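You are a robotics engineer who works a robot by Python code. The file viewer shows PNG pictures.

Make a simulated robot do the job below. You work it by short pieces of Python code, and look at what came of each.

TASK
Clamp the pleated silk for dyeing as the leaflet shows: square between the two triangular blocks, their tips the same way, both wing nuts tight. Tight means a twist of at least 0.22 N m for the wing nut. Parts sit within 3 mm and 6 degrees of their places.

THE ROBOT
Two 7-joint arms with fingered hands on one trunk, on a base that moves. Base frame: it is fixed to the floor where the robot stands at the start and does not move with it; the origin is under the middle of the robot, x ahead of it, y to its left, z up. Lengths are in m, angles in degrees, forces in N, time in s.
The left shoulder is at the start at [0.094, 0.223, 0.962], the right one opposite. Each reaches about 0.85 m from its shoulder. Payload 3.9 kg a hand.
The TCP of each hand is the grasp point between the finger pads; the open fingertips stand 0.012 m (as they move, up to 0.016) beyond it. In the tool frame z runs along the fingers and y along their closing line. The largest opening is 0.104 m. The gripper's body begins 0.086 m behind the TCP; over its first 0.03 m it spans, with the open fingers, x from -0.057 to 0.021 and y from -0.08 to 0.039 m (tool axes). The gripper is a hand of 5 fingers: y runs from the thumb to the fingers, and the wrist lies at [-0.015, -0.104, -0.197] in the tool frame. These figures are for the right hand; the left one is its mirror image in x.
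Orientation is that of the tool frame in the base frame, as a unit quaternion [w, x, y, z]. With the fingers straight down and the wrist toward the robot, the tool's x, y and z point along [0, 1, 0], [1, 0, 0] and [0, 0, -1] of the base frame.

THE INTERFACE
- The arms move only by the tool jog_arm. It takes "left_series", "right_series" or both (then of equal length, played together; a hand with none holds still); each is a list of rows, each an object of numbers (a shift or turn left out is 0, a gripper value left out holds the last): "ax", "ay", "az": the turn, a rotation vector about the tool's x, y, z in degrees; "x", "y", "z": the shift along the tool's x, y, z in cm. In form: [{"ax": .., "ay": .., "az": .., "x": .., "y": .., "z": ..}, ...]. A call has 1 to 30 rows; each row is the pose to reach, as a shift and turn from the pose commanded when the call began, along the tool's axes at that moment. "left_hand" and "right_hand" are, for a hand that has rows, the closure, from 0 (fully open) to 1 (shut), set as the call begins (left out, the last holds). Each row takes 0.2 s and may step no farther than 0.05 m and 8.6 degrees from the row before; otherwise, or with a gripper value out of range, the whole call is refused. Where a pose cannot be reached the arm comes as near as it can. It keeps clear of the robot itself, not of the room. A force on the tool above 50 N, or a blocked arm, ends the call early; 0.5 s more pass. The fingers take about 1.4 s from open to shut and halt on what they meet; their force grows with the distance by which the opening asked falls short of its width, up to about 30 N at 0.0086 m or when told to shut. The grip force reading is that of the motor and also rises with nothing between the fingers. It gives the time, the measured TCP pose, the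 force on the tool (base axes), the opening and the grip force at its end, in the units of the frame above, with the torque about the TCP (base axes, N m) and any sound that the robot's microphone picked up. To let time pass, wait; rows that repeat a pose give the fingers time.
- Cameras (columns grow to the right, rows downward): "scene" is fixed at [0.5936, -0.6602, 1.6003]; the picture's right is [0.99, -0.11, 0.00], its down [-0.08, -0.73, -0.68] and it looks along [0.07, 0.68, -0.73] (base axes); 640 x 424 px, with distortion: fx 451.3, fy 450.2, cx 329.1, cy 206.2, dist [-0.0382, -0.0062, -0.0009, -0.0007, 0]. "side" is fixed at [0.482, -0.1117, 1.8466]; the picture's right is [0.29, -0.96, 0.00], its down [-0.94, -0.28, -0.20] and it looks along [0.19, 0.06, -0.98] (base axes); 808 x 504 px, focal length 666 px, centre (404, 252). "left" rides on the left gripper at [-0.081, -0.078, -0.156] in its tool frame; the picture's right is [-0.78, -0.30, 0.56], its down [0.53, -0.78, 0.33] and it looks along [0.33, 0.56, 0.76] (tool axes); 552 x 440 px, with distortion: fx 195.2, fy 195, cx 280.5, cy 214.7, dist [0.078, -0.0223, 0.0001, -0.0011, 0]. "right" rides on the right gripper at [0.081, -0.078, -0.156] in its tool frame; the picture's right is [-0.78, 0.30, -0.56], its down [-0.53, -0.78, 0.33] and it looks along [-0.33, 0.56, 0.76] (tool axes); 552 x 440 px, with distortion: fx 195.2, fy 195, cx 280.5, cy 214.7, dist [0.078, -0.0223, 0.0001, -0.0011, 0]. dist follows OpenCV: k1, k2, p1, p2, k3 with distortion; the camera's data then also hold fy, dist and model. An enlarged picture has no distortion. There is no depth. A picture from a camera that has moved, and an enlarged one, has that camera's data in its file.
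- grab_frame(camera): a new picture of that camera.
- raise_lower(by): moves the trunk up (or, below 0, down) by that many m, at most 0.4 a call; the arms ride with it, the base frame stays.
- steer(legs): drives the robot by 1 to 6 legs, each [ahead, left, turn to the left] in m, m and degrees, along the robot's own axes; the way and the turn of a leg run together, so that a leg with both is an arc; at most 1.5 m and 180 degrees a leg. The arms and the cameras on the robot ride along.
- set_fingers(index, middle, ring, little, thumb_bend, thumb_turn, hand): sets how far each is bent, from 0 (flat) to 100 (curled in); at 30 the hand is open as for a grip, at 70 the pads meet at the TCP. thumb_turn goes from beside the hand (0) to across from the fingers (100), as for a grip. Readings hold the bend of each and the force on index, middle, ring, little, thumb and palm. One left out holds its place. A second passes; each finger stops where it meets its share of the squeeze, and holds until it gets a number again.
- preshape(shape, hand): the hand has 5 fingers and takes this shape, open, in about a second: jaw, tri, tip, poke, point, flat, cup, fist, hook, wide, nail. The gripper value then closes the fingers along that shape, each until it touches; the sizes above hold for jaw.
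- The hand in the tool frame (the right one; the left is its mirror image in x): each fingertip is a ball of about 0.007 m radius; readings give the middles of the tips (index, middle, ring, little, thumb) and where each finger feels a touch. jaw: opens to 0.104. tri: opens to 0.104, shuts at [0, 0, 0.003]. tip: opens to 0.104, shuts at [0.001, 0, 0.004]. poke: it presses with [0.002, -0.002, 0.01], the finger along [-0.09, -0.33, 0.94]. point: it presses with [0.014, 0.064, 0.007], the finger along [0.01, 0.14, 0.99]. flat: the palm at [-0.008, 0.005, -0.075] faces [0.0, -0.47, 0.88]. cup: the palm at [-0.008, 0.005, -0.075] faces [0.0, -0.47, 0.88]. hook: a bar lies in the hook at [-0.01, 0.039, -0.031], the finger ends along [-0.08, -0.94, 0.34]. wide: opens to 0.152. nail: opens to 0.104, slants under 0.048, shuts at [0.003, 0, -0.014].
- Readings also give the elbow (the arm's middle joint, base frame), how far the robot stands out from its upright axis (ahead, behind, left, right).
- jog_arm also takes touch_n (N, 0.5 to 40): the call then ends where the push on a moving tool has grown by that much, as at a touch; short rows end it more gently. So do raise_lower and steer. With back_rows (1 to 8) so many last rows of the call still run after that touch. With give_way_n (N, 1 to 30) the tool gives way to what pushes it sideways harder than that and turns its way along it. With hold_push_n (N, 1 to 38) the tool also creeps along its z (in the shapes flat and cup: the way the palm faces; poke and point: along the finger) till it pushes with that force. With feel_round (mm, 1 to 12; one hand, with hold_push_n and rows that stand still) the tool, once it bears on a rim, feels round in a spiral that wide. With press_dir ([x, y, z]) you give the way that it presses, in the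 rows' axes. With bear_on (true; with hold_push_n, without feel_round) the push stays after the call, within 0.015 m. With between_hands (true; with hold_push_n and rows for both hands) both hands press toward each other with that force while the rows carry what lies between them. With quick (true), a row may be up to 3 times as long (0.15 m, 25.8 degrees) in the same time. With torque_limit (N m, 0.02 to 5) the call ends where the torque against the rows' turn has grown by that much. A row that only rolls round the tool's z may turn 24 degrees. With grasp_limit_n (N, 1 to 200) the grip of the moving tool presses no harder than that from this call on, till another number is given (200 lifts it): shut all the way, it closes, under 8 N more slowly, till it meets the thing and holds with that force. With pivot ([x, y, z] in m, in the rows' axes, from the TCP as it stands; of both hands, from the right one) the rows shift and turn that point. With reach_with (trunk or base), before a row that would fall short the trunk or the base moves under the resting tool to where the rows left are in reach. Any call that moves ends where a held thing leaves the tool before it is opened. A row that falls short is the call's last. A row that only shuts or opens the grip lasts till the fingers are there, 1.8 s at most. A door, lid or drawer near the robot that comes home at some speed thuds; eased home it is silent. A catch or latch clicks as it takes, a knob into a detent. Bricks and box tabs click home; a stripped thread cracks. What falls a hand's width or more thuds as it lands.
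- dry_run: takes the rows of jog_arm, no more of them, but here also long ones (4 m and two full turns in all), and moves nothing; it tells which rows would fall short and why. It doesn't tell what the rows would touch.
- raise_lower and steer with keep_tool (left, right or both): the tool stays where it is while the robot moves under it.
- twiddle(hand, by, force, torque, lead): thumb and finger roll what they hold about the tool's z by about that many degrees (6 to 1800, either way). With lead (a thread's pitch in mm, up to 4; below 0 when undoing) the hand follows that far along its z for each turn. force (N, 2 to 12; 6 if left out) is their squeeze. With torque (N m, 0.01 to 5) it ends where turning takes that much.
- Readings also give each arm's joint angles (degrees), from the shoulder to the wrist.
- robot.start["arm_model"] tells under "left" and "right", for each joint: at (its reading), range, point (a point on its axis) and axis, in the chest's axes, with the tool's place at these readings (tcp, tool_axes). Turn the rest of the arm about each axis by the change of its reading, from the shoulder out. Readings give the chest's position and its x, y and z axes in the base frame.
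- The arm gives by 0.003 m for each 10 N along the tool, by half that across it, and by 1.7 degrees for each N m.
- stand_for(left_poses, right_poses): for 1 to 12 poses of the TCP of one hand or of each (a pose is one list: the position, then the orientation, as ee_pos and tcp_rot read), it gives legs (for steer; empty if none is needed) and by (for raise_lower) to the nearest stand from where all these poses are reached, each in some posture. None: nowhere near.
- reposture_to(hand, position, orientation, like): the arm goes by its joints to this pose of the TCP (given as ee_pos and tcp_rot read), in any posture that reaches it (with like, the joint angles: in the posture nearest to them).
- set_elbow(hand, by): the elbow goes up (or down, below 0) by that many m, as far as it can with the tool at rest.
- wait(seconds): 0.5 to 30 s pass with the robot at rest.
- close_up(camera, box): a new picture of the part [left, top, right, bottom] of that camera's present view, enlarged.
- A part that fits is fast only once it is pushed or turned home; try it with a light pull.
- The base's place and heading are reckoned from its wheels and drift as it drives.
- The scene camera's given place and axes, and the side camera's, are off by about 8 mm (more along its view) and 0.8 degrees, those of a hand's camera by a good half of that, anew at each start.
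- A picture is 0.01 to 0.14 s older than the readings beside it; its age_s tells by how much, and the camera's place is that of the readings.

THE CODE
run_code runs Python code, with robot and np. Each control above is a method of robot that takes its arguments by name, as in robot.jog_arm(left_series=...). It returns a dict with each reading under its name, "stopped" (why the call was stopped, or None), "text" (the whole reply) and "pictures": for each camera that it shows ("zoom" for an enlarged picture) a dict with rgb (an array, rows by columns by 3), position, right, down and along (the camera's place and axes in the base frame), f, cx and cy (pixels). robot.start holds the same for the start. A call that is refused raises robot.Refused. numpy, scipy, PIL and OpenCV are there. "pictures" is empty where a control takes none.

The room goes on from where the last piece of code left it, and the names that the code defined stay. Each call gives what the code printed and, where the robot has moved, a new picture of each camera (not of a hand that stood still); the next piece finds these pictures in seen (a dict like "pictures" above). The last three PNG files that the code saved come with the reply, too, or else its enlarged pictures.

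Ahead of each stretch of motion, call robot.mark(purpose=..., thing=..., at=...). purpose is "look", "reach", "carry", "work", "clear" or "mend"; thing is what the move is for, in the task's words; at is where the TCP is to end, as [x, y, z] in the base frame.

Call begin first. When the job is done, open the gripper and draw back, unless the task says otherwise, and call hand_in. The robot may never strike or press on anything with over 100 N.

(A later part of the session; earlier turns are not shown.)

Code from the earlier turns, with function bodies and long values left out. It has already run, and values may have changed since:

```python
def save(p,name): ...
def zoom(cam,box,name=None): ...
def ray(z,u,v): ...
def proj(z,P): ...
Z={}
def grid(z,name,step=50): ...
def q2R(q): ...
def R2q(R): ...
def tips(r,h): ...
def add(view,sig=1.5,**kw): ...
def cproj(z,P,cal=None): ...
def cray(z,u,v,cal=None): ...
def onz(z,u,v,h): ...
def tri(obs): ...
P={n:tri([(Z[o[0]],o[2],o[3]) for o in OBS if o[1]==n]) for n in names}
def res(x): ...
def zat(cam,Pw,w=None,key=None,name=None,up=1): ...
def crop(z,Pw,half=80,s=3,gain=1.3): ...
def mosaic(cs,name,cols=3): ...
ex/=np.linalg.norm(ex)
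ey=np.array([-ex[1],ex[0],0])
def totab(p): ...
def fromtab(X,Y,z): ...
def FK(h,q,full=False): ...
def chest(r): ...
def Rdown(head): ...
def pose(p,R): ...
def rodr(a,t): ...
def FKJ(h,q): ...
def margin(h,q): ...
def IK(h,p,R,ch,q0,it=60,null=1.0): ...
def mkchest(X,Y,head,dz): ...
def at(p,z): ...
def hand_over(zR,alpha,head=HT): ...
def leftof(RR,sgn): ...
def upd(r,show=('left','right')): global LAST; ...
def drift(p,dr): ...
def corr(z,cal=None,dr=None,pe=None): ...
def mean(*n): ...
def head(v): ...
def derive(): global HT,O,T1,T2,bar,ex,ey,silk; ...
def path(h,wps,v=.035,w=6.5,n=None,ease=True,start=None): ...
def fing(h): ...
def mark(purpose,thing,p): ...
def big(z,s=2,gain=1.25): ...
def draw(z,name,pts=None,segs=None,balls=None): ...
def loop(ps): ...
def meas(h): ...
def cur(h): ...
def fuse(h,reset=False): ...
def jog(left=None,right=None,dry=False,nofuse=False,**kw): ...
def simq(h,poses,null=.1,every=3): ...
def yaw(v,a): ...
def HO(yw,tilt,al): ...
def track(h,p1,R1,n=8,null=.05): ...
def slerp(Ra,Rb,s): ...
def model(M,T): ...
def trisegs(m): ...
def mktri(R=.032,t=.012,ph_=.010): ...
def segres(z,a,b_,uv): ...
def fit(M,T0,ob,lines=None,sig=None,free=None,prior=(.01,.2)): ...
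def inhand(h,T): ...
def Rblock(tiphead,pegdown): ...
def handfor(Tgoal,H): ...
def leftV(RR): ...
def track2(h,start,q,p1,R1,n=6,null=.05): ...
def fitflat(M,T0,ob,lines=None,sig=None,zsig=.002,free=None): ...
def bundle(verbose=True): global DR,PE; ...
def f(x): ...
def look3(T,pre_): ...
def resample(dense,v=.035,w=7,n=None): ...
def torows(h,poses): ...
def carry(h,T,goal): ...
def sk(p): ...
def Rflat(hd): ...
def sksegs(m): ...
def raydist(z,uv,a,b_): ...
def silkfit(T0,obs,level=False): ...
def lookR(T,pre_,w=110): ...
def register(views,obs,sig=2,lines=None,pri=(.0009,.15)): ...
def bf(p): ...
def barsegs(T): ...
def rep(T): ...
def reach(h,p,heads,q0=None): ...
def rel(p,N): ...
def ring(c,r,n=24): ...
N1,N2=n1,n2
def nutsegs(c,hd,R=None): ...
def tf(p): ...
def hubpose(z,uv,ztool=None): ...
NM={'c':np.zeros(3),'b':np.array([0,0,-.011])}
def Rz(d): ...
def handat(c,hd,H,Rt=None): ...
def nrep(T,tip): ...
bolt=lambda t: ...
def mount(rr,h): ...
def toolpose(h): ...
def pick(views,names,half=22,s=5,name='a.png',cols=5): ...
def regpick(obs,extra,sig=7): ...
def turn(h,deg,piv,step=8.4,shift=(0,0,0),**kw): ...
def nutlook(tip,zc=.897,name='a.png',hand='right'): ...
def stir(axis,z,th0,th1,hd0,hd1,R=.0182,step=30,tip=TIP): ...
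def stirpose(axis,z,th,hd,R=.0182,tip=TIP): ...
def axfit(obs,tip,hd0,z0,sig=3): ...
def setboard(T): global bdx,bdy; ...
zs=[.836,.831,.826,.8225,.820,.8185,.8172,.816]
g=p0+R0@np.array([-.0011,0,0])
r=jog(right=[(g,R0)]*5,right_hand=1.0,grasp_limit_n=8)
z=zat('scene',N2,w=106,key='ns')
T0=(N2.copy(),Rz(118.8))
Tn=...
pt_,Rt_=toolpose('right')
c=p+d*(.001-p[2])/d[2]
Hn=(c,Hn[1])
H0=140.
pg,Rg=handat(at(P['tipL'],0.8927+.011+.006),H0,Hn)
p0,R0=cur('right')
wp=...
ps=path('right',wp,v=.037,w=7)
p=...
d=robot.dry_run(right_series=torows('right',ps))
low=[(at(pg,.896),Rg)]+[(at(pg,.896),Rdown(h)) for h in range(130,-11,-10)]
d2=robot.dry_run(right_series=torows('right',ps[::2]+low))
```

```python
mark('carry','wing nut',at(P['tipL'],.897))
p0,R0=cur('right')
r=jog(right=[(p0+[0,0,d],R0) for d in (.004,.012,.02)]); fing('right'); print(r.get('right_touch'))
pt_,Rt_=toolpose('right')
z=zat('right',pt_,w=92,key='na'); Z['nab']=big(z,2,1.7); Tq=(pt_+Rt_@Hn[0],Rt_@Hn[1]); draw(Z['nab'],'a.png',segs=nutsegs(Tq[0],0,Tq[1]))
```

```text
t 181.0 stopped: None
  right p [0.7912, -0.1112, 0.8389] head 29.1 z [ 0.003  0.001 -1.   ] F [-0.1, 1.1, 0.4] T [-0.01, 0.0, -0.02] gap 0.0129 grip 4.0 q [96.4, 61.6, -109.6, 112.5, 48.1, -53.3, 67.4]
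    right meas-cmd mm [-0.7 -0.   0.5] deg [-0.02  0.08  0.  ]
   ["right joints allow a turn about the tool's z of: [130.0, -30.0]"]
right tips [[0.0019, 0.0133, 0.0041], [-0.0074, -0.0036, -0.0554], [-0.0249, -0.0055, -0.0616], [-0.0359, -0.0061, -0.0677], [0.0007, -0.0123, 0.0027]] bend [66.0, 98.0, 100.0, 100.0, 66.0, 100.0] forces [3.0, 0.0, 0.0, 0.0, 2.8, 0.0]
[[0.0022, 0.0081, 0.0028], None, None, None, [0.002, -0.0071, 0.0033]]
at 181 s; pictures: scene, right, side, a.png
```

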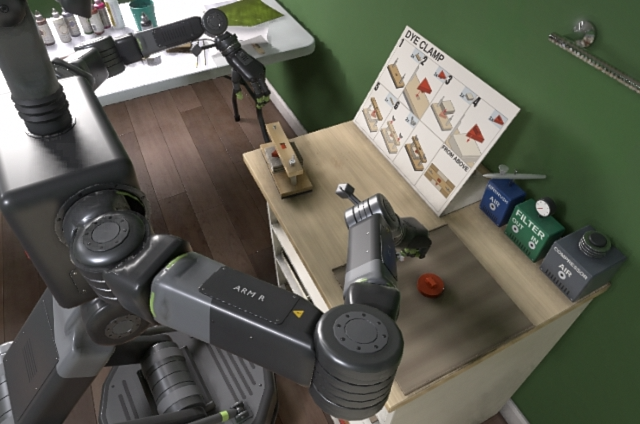

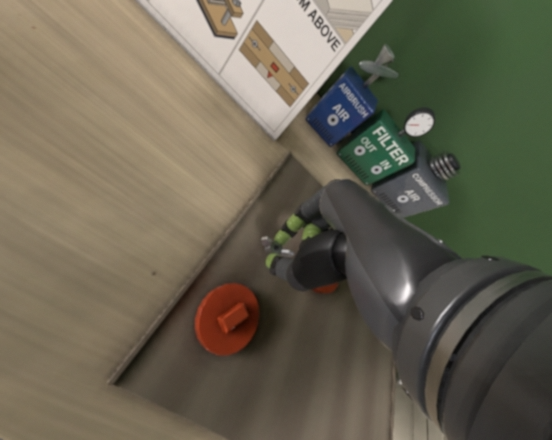

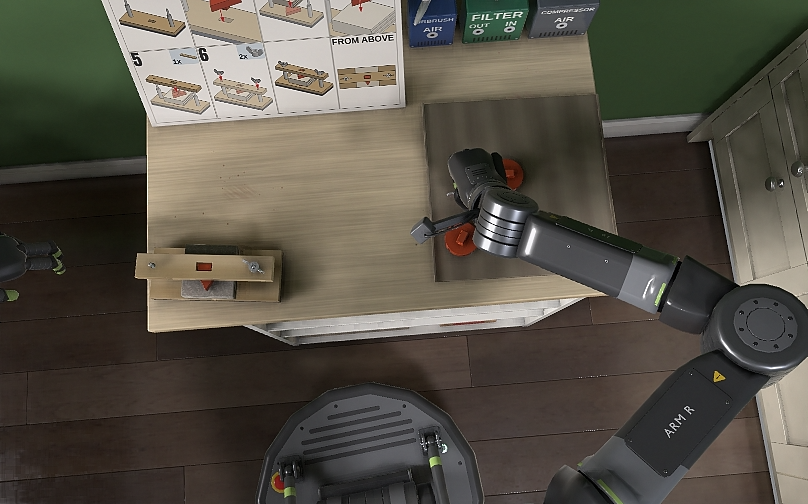

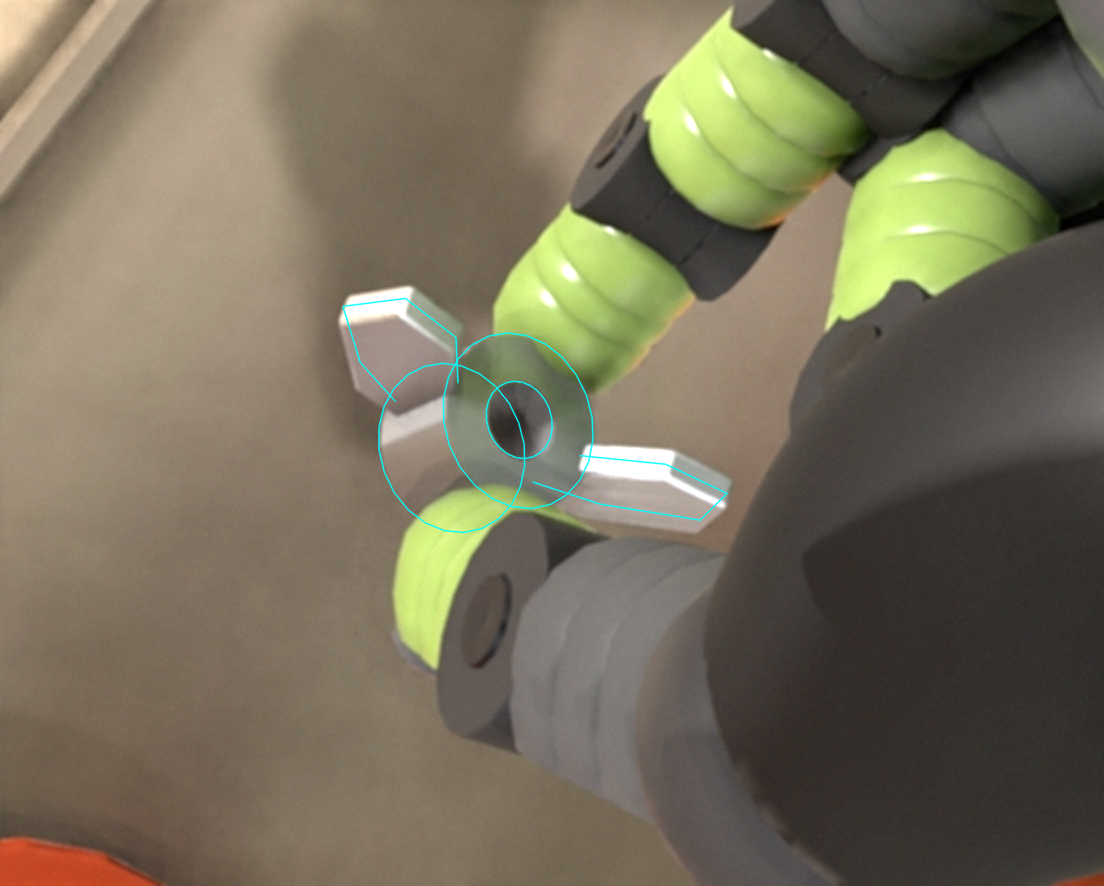

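```python
pg,Rg=handat(at(P['tipL'],0.8927+.011+.005),H0,Hn)
p0,R0=cur('right')
wp=[(fromtab(0.33,0.075,0.905),Rdown(44)),(fromtab(0.1,0.025,0.95),Rdown(98)),(at(pg+ex*.02,0.94),Rdown(135)),(at(pg,.921),Rg),(pg,Rg)]
ps=path('right',wp,v=.037,w=7); print(len(ps))
d=robot.dry_run(right_series=torows('right',ps)); print(d['text'])
if d['text'].startswith('every row'):
    r=jog(right=ps); fing('right'); print(r.get('right_touch'),r.get('heard'))
    nutlook(P['tipL'],.902)
```

```text
19
every row is in reach
right fingertips at the last pose, as now bent (base frame): [[0.532, 0.299, 0.906], [0.551, 0.295, 0.965], [0.564, 0.307, 0.972], [0.571, 0.315, 0.978], [0.553, 0.283, 0.907]]
t 185.7 stopped: None
  right p [0.5425, 0.2936, 0.9091] head 139.8 z [-0.003  0.001 -1.   ] F [-0.3, -0.1, 0.0] T [-0.01, 0.0, -0.02] gap 0.0122 grip 3.1 q [89.9, -12.0, -85.3, 45.4, 114.4, -70.1, -59.9]
    right meas-cmd mm [ 0.5  3.3 -0.6] deg [-0.15  0.06  0.2 ]
   ["right joints allow a turn about the tool's z of: [110.0, -10.0]"]
right tips [[0.0005, 0.0129, 0.0037], [-0.0074, -0.0036, -0.0554], [-0.0249, -0.0055, -0.0616], [-0.0366, -0.0078, -0.0681], [0.0013, -0.0133, 0.0029]] bend [65.0, 99.0, 100.0, 100.0, 65.0, 100.0] forces [2.3, 0.0, 0.0, 0.0, 2.4, 0.0]
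[[0.0023, 0.0068, 0.0038], None, None, None, [0.0019, -0.0079, 0.003]] None
at 186 s; pictures: scene, right, side, a.png
```

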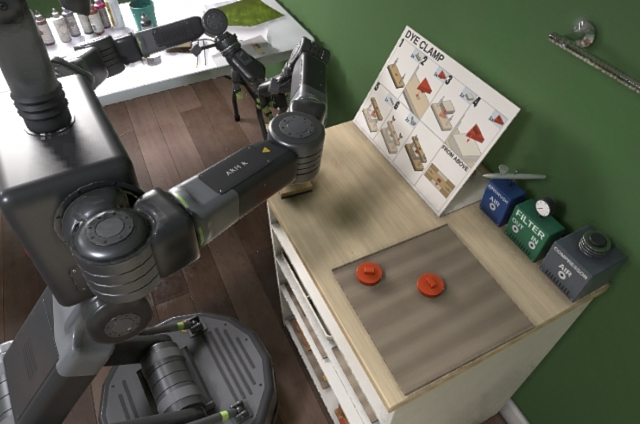

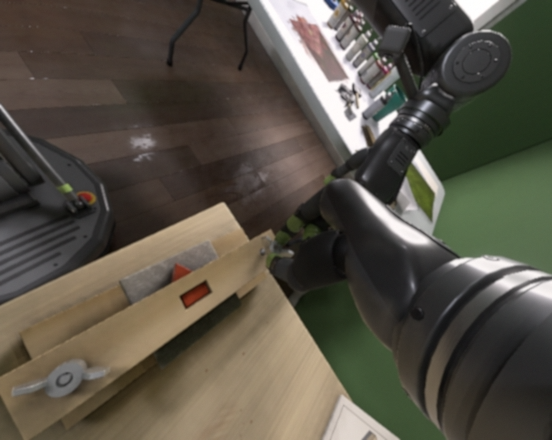

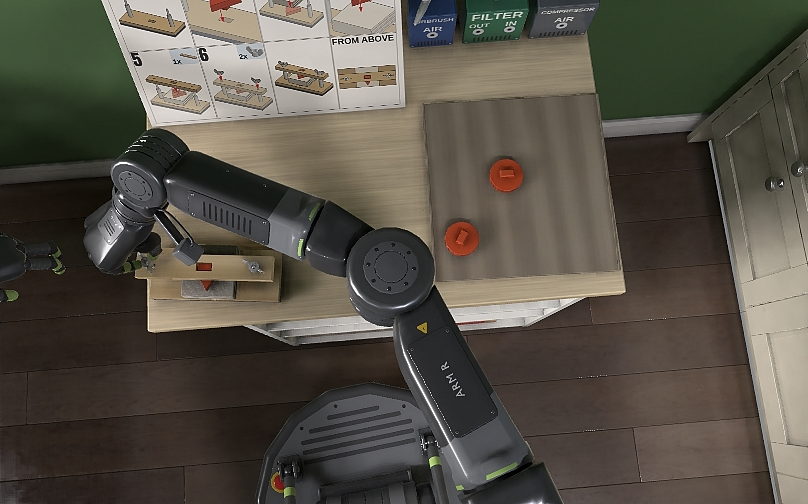

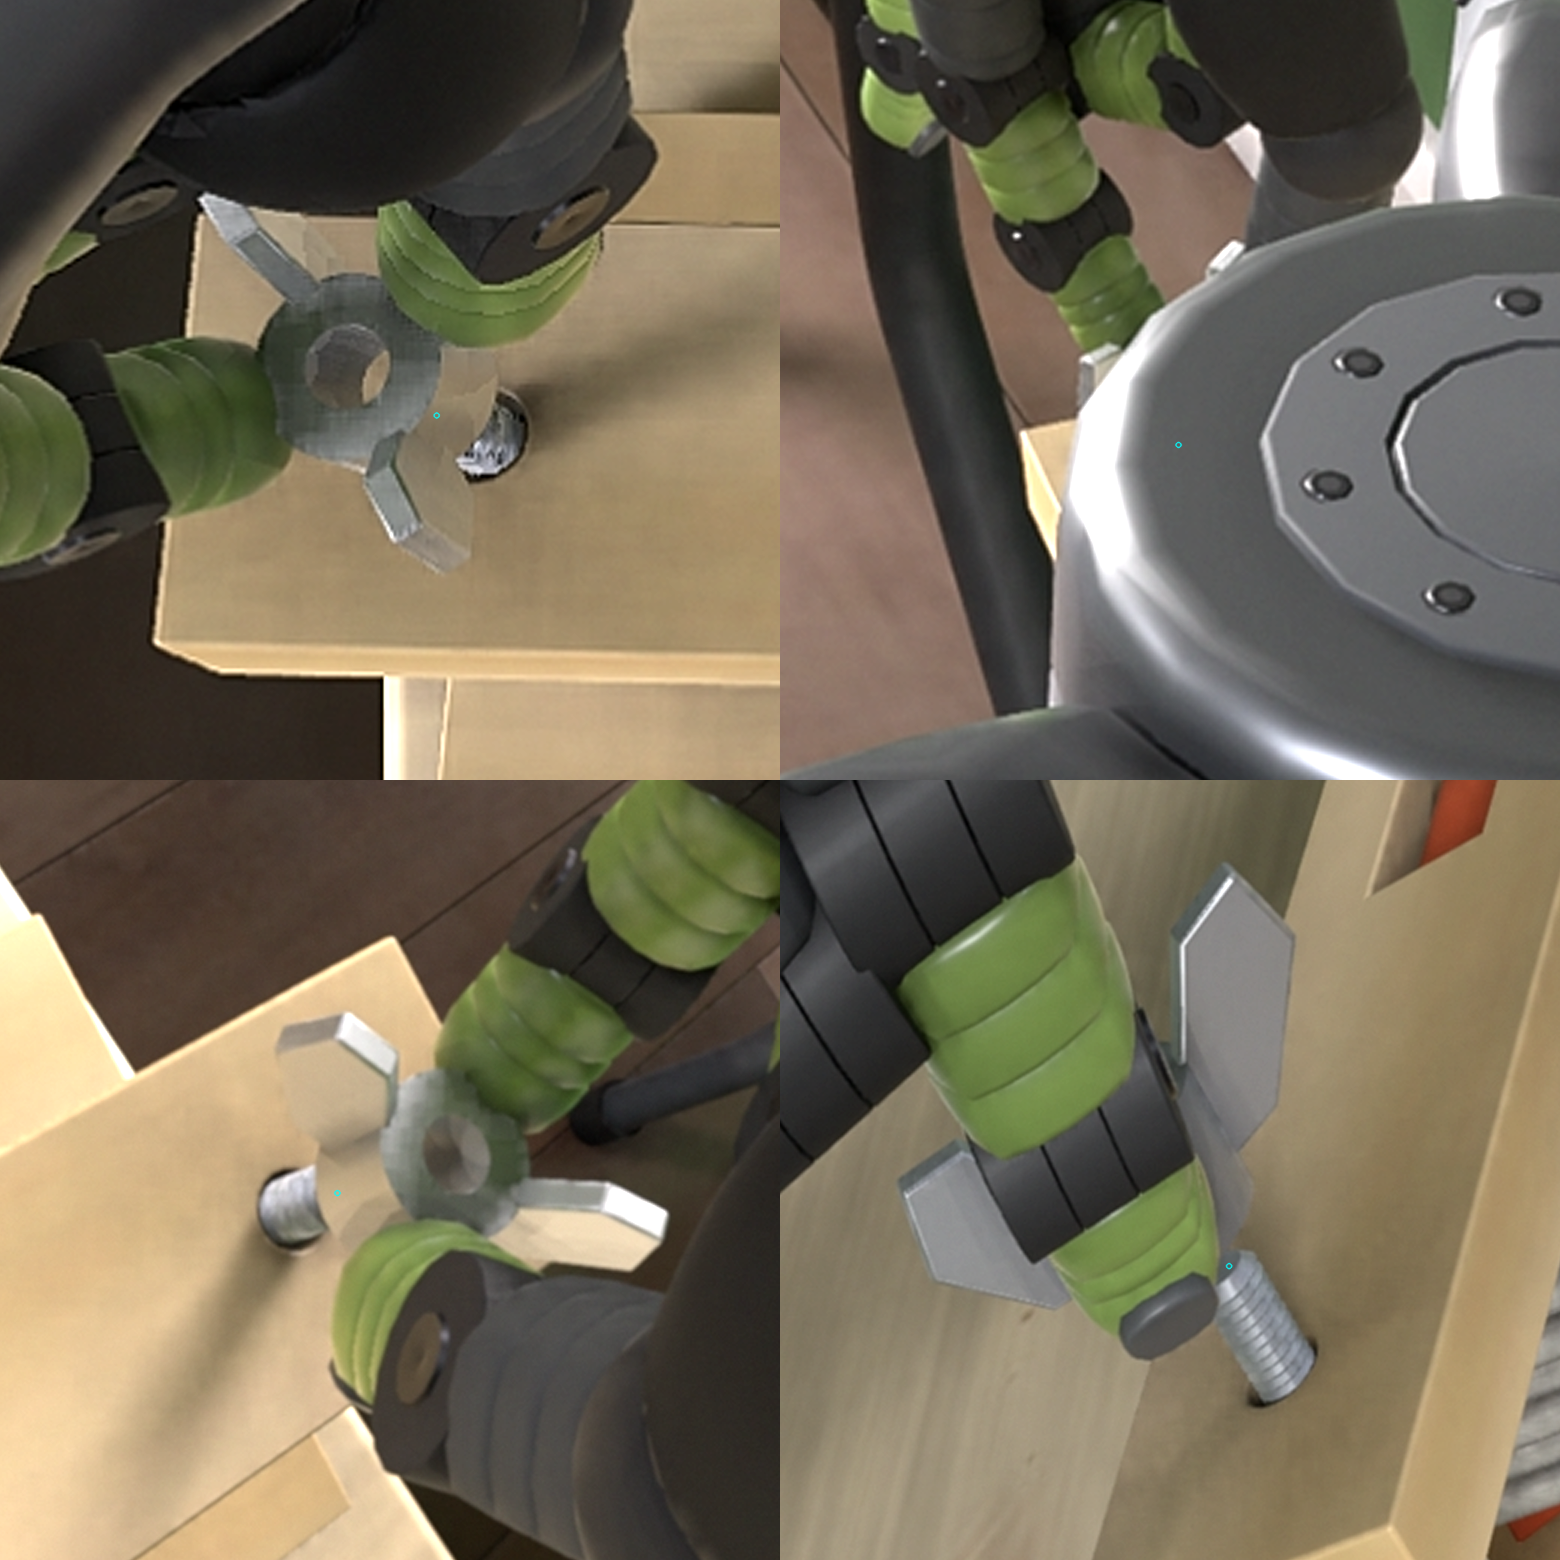

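```python
register(['nmc'],[('nmc','sFR',(391,157)),('nmc','bFL',(36,134)),('nmc','bBL',(349,727))],sig=2.5)
register(['noc'],[('noc','tipL',(453,486)),('noc','sFR',(611,747)),('noc','scFR',(588,117))],sig=4)
pt_,Rt_=toolpose('right'); T0=(pt_+Rt_@Hn[0],Rt_@Hn[1]); nrep(T0,P['tipL'])
ob={'ndc':{'c':(348,367),'pi':(376,481),'po':(404,534),'pl':(454,564),'mi':(247,235),'mo':(210,198)},'nmc':{'c':(457,375),'po':(342,245),'pl':(279,259),'pi':(395,283),'mi':(607,416),'mo':(665,443)},'noc':{'pi':(398,155),'po':(447,88),'pl':(510,153),'mo':(122,407),'ml':(157,500)}}
Ta=fit(NM,T0,ob,sig={'ndc':2.5,'nmc':2.5,'noc':6},prior=(.003,.1)); nrep(Ta,P['tipL'])
Tb_=fit(NM,T0,{k:ob[k] for k in('ndc','nmc')},sig={'ndc':2.5,'nmc':2.5},prior=(.003,.1)); nrep(Tb_,P['tipL'])
mosaic([draw(Z[k],None,segs=nutsegs(Ta[0],0,Ta[1])+bolt(P['tipL'])) for k in ('ndc','nmc','noc')],'a.png',3)
```

```text
reg [-0.43  0.21 -0.11] [-0.06 -0.08  0.02] res [ 0.2 -0.3 -0.   0.4 -0.4  0.1]
reg [-1.43  3.83 -3.21] [0.59 0.45 0.96] res [-9.7  4.8 -6.6  3.6 17.4 -7.4]
bottom X -2.82 Y 1.67 Z 4.24 | top X -2.88 Y 1.50 Z 15.23 | axis tilt X -0.3 Y -0.9 | wings -129.9
fit d mm [-0.04 -2.45  1.19] deg [ 4.95 -0.51 -0.69] sd [0.1  0.12 0.15] [1.1  0.43 0.29] offs [] rms 2.64 max 7.7
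bottom X 0.33 Y 1.09 Z 5.47 | top X -0.62 Y 0.56 Z 16.42 | axis tilt X -4.9 Y -2.7 | wings -130.6
fit d mm [ 0.1  -2.08  0.69] deg [ 5.24 -0.75 -0.57] sd [0.1  0.23 0.38] [1.12 0.59 0.34] offs [] rms 1.97 max 8.2
bottom X 0.11 Y 1.33 Z 4.99 | top X -0.91 Y 0.82 Z 15.93 | axis tilt X -5.3 Y -2.7 | wings -130.5
at 186 s; pictures: none, as the robot has not moved
```

```python
register(['noc'],[('noc','tipL',(453,486)),('noc','sFR',(611,747)),('noc','scFL',(588,117))],sig=4)
Ta=fit(NM,T0,ob,sig={'ndc':2.5,'nmc':2.5,'noc':6},prior=(.003,.1)); nrep(Ta,P['tipL'])
m=model(NM,Ta)
for v,o in ob.items(): print(v,{k:(np.array(uv)-cproj(Z[v],m[k])).round(0).tolist() for k,uv in o.items()})
mosaic([draw(Z[k],None,segs=nutsegs(Ta[0],0,Ta[1])+bolt(P['tipL'])) for k in ('ndc','nmc','noc')],'b.png',2)
```

```text
reg [ 0.07  0.37 -0.24] [0.01 0.02 0.04] res [-1.8 -0.5  1.   0.7  0.9 -0.1]
fit d mm [ 0.12 -1.8   0.27] deg [ 4.99 -0.35 -0.72] sd [0.1  0.11 0.15] [1.1  0.42 0.29] offs [] rms 1.76 max 8.4
bottom X -0.23 Y 1.50 Z 4.56 | top X -1.17 Y 0.95 Z 15.51 | axis tilt X -4.9 Y -2.9 | wings -130.7
ndc {'c': [-1.0, -1.0], 'pi': [-0.0, 7.0], 'po': [-0.0, -0.0], 'pl': [-3.0, -4.0], 'mi': [4.0, -6.0], 'mo': [9.0, 21.0]}
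nmc {'c': [4.0, 1.0], 'po': [0.0, 2.0], 'pl': [2.0, 3.0], 'pi': [3.0, -1.0], 'mi': [6.0, 1.0], 'mo': [2.0, -1.0]}
noc {'pi': [-2.0, -4.0], 'po': [-4.0, 2.0], 'pl': [-4.0, 9.0], 'mo': [-5.0, -3.0], 'ml': [2.0, 5.0]}
at 186 s; pictures: b.png
```

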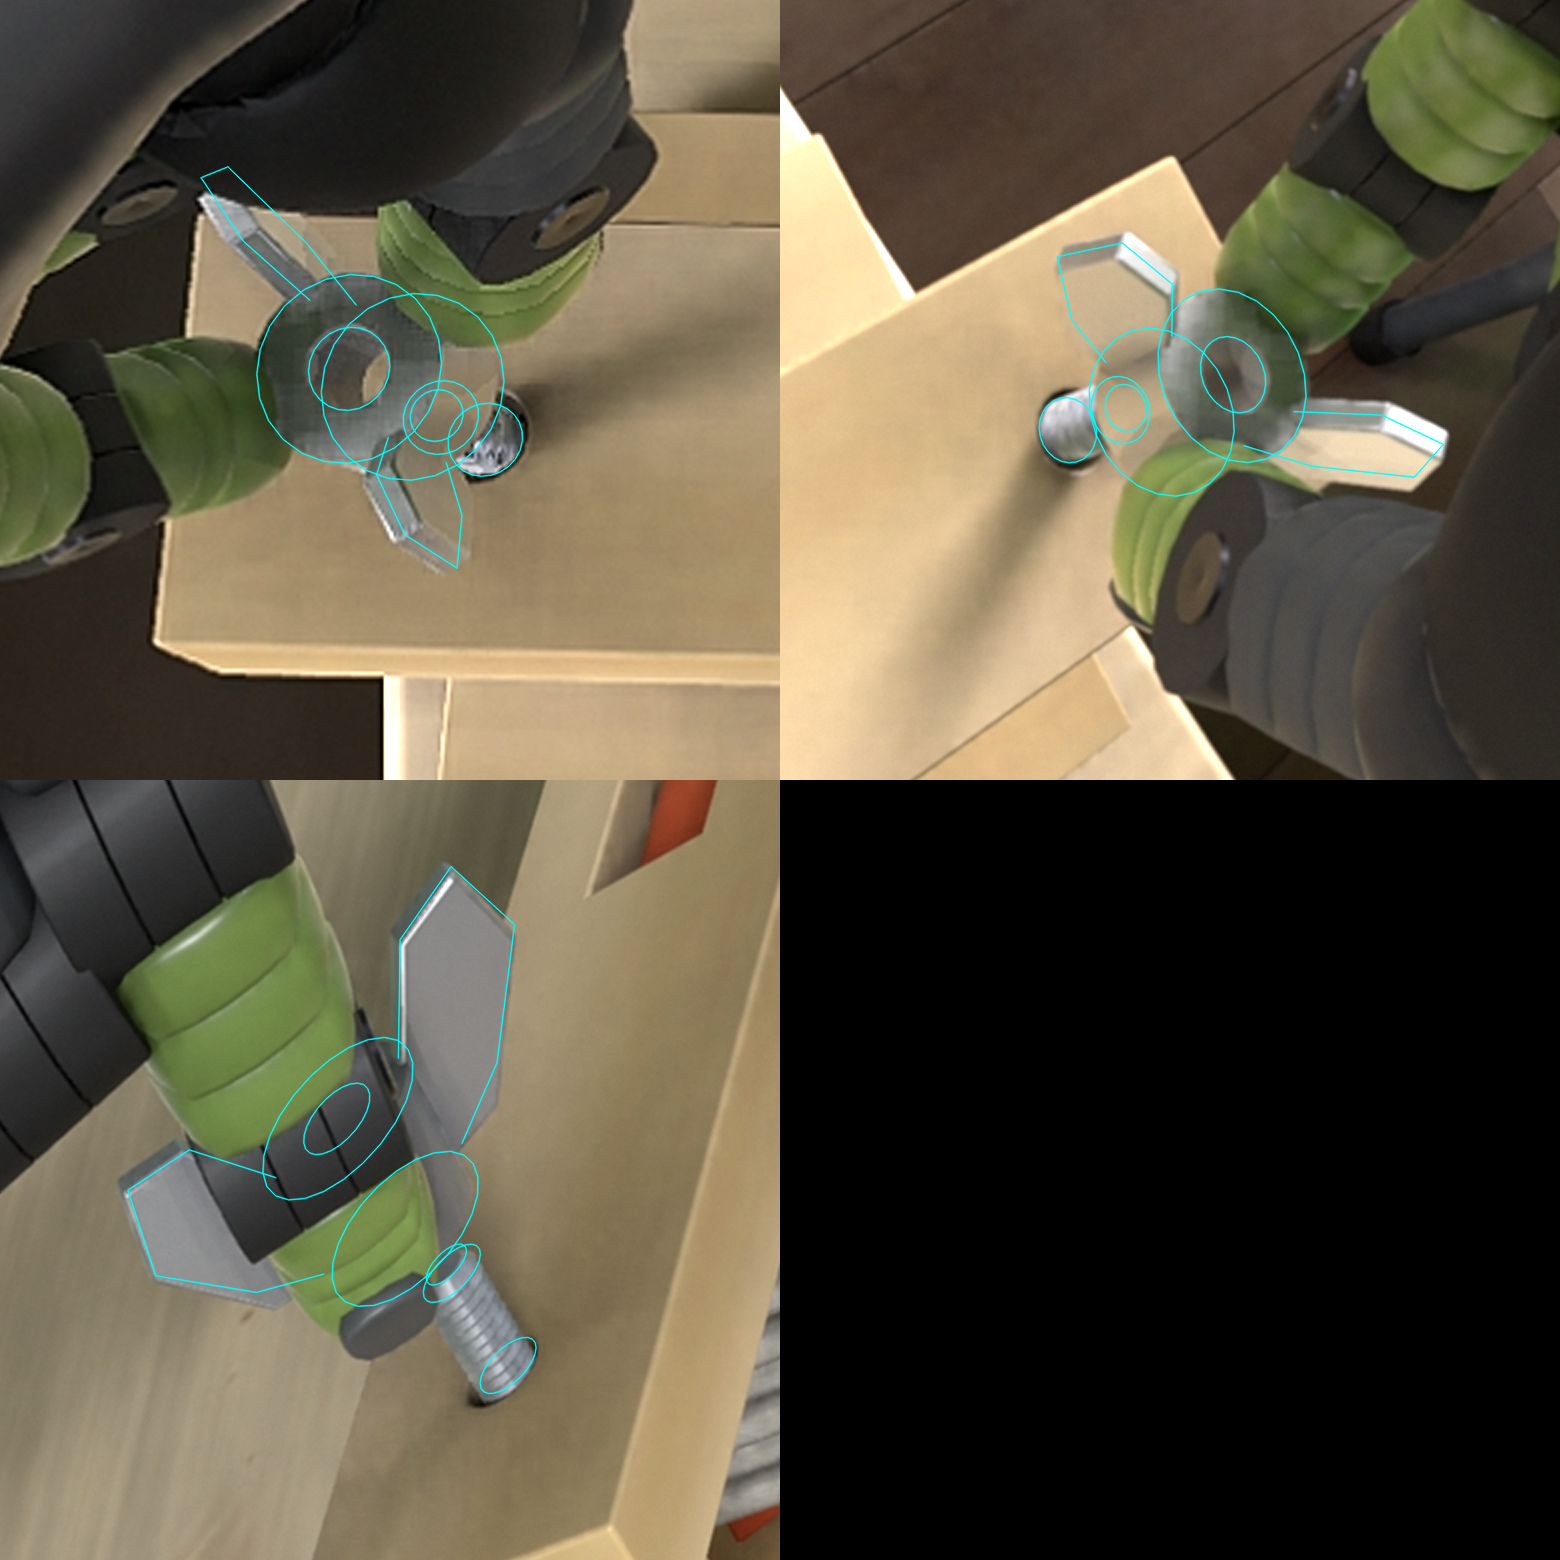

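```python
del ob['ndc']['mo']
Ta=fit(NM,T0,ob,sig={'ndc':2.5,'nmc':2.5,'noc':6},prior=(.003,.03)); nrep(Ta,P['tipL'])
b_=Ta[0]+Ta[1]@NM['b']-P['tipL']; print(b_*1000)
```

```text
fit d mm [ 0.17 -1.57  0.36] deg [ 3.28  0.39 -1.02] sd [0.09 0.11 0.15] [0.95 0.42 0.31] offs [] rms 0.94 max 3.3
bottom X -0.77 Y 1.61 Z 4.63 | top X -1.36 Y 1.08 Z 15.60 | axis tilt X -3.1 Y -2.8 | wings -130.9
[1.2123 1.3089 4.6268]
at 186 s; pictures: none, as the robot has not moved
```

```python
p0,R0=cur('right'); sh=ex*.0007-ey*.0012
r=jog(right=[(p0+sh*.7-[0,0,.001],R0),(p0+sh-[0,0,.0027],R0)],nofuse=True); fing('right')
nutlook(P['tipL'],.900)
```

```text
t 186.3 stopped: None
  right p [0.5434, 0.2895, 0.9068] head 139.6 z [-0.001  0.002 -1.   ] F [-0.3, 0.4, 0.3] T [-0.01, 0.01, 0.03] gap 0.0122 grip 3.1 q [89.5, -11.4, -85.4, 46.5, 114.1, -69.7, -59.6]
   ["right joints allow a turn about the tool's z of: [110.0, -10.0]"]
right tips [[0.0005, 0.0129, 0.0037], [-0.0074, -0.0036, -0.0554], [-0.0249, -0.0055, -0.0616], [-0.0366, -0.0078, -0.0681], [0.0013, -0.0133, 0.0029]] bend [65.0, 99.0, 100.0, 100.0, 65.0, 100.0] forces [2.2, 0.0, 0.0, 0.0, 2.4, 0.0]
at 186 s; pictures: scene, side, a.png
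```

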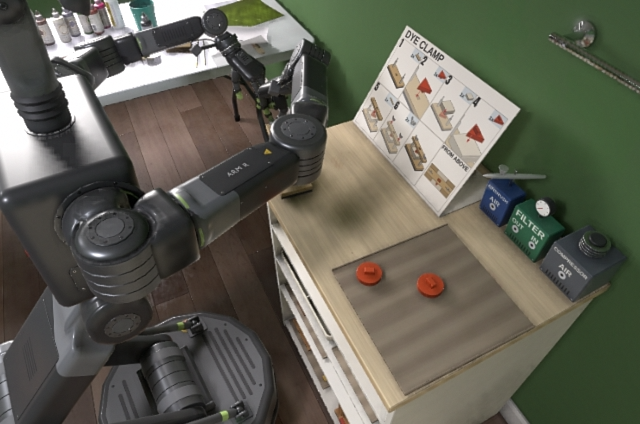

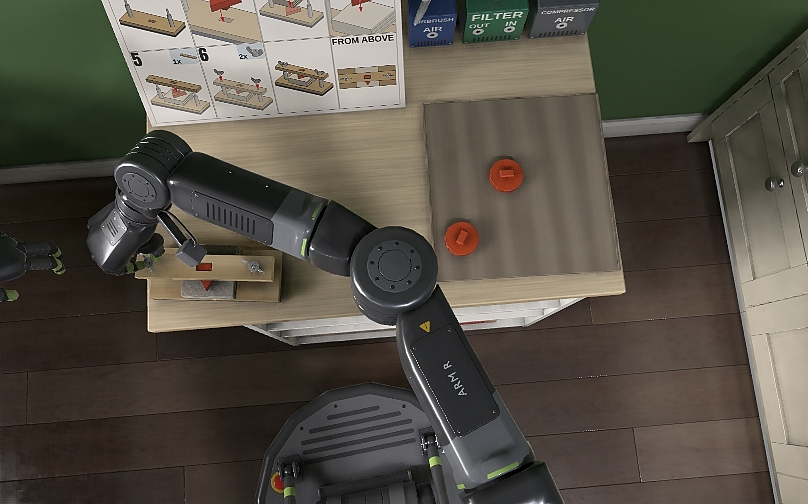

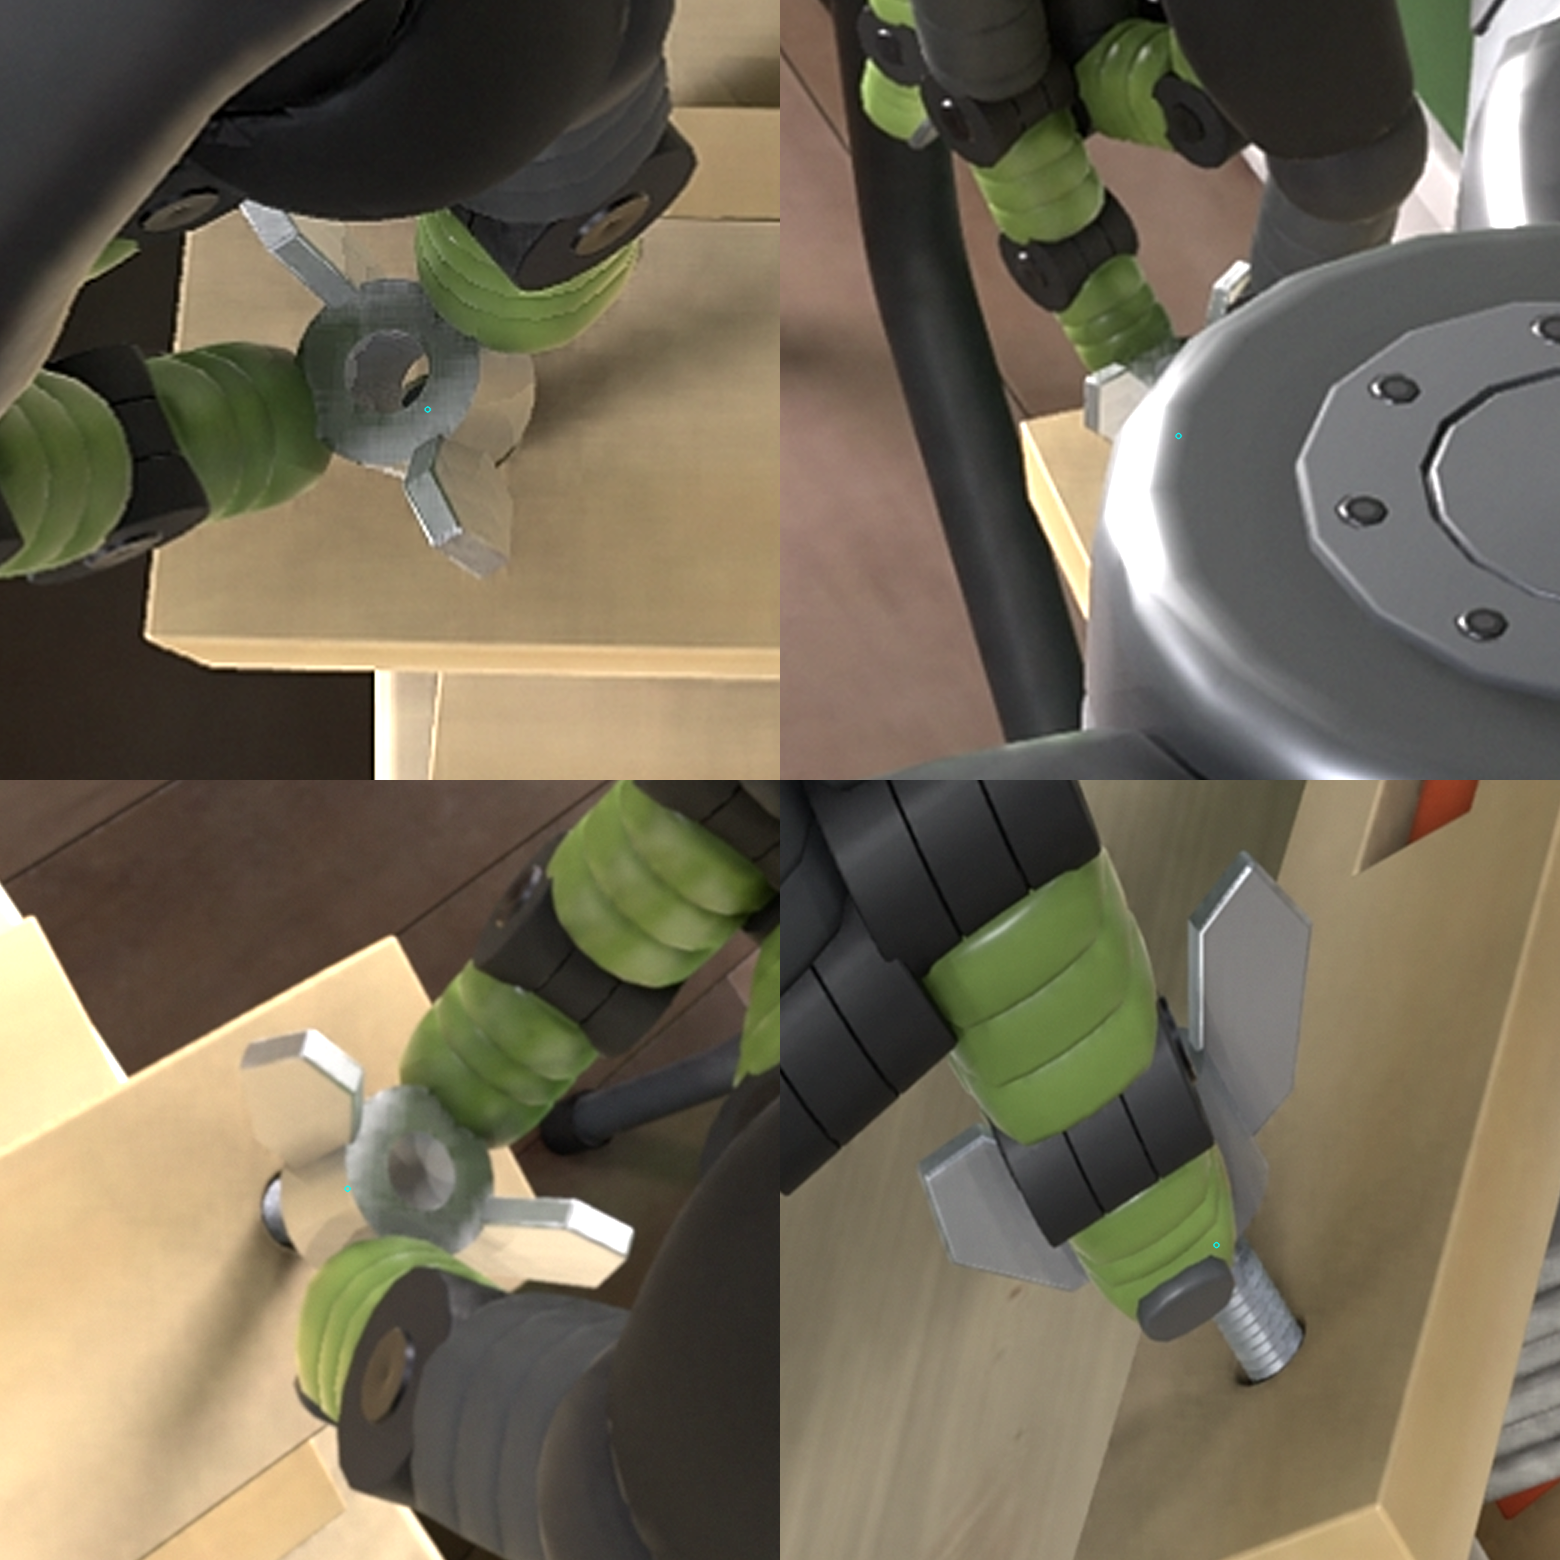

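```python
register(['nmc'],[('nmc','sFR',(395,156)),('nmc','bFL',(33,136)),('nmc','bBL',(346,732))],sig=2.5)
register(['noc'],[('noc','sFR',(598,726)),('noc','scFL',(575,95))],sig=4)
ob={'ndc':{'c':(387,373),'pi':(416,487),'po':(444,540),'pl':(494,570),'mi':(286,241)},'nmc':{'c':(422,392),'po':(307,261),'pl':(244,275),'pi':(360,299),'mi':(571,432),'mo':(630,459)},'noc':{'pi':(416,144),'po':(465,77),'pl':(527,142),'mo':(141,390),'ml':(175,482)}}
Ta=fit(NM,(Ta[0]+sh-[0,0,.0027],Ta[1]),ob,sig={'ndc':2.5,'nmc':2.5,'noc':6},prior=(.003,.03)); nrep(Ta,P['tipL'])
```

```text
reg [-0.37  0.1  -0.03] [-0.02 -0.08 -0.03] res [ 0.2 -0.2 -0.5  0.6  0.1 -0.3]
reg [ 0.37  0.35 -0.03] [0.01 0.04 0.03] res [ 0.1  0.5  0.1 -0.4]
fit d mm [ 1.32 -1.69 -0.58] deg [ 1.03  0.05 -0.13] sd [0.09 0.11 0.15] [0.95 0.42 0.31] offs [] rms 0.79 max 2.9
bottom X 2.16 Y 1.12 Z 1.36 | top X 1.40 Y 0.49 Z 12.31 | axis tilt X -3.9 Y -3.3 | wings -131.1
at 186 s; pictures: none, as the robot has not moved
```

```python
p0,R0=cur('right'); sh=-ex*.0009-ey*.0005
r=jog(right=[(p0+sh*.5,R0),(p0+sh-[0,0,.0002],R0)],nofuse=True); fing('right')
nutlook(P['tipL'],.900)
```

```text
t 187.0 stopped: None
  right p [0.5405, 0.2913, 0.9066] head 139.6 z [-0.001  0.002 -1.   ] F [-0.7, 0.4, 0.6] T [0.0, 0.02, 0.03] gap 0.0122 grip 3.6 q [89.6, -11.5, -85.4, 46.6, 114.0, -69.6, -59.4]
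   ["right joints allow a turn about the tool's z of: [110.0, -10.0]"]
right tips [[0.0005, 0.0129, 0.0037], [-0.0074, -0.0036, -0.0554], [-0.0249, -0.0055, -0.0616], [-0.0366, -0.0078, -0.0681], [0.0013, -0.0133, 0.0029]] bend [65.0, 99.0, 100.0, 100.0, 65.0, 100.0] forces [2.3, 0.1, 0.1, 0.0, 2.3, 0.0]
at 187 s; pictures: scene, side, a.png
```

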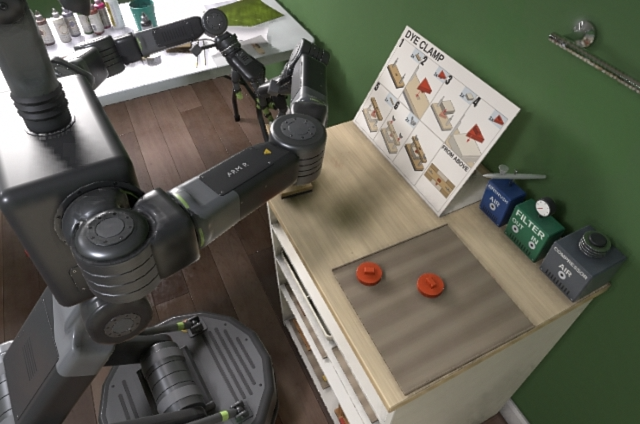

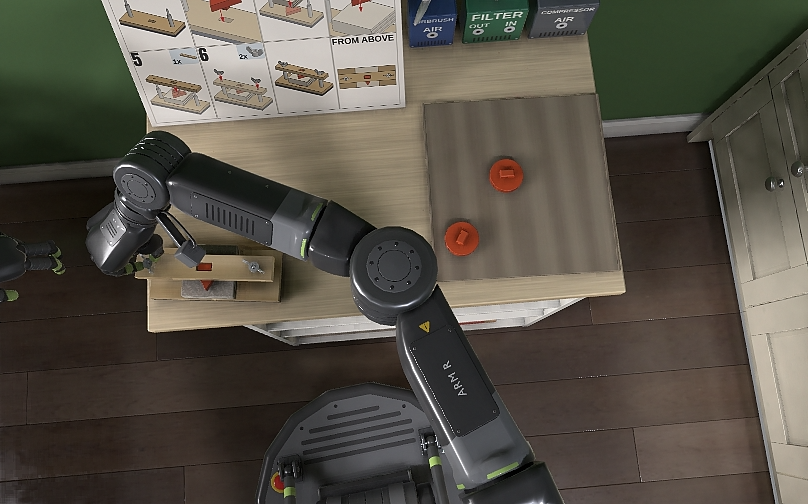

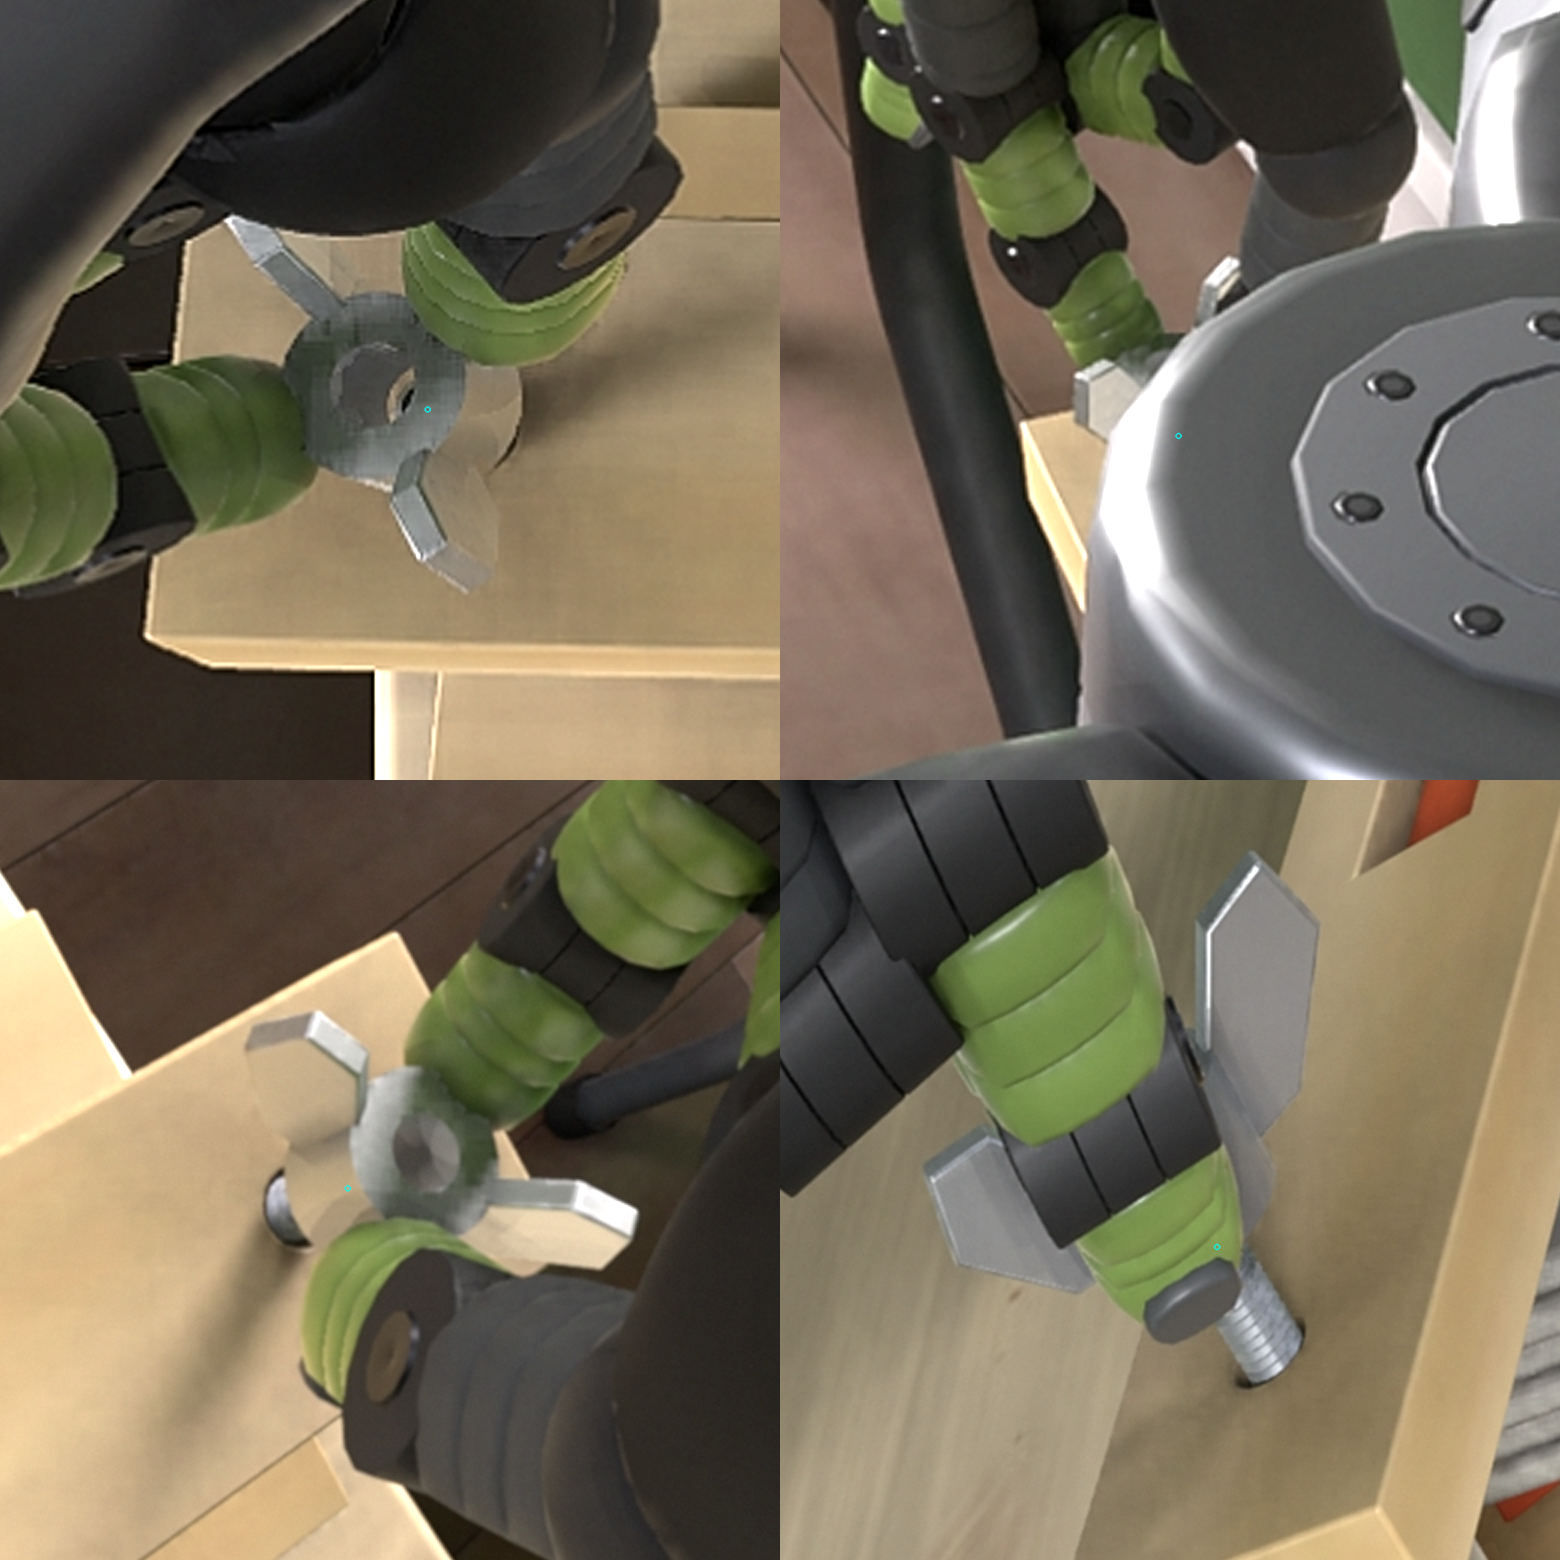

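```python
p0,R0=cur('right'); sh=-ex*.0003+ey*.0001
r=jog(right=[(p0+sh-[0,0,d],R0) for d in (.0006,.0015,.0025,.0037,.005,.0063,.0075)],touch_n=2.0,nofuse=True); fing('right'); print(r.get('right_touch'))
nutlook(P['tipL'],.897)
```

```text
t 188.8 stopped: None
  right p [0.5416, 0.2919, 0.9003] head 139.8 z [-0.003  0.001 -1.   ] F [0.1, -0.2, 0.0] T [0.01, 0.01, 0.0] gap 0.0122 grip 3.6 q [88.8, -11.6, -85.5, 46.2, 113.6, -69.2, -59.9]
   ["right joints allow a turn about the tool's z of: [110.0, -10.0]"]
right tips [[0.0005, 0.0129, 0.0037], [-0.0074, -0.0036, -0.0554], [-0.0249, -0.0055, -0.0616], [-0.0366, -0.0078, -0.0681], [-0.0002, -0.0128, 0.0034]] bend [65.0, 99.0, 100.0, 100.0, 65.0, 100.0] forces [2.5, 0.1, 0.0, 0.1, 2.4, 0.0]
[[0.0028, 0.0069, 0.0039], None, None, None, [0.0019, -0.0067, 0.0029]]
at 189 s; pictures: scene, right, side, a.png
```

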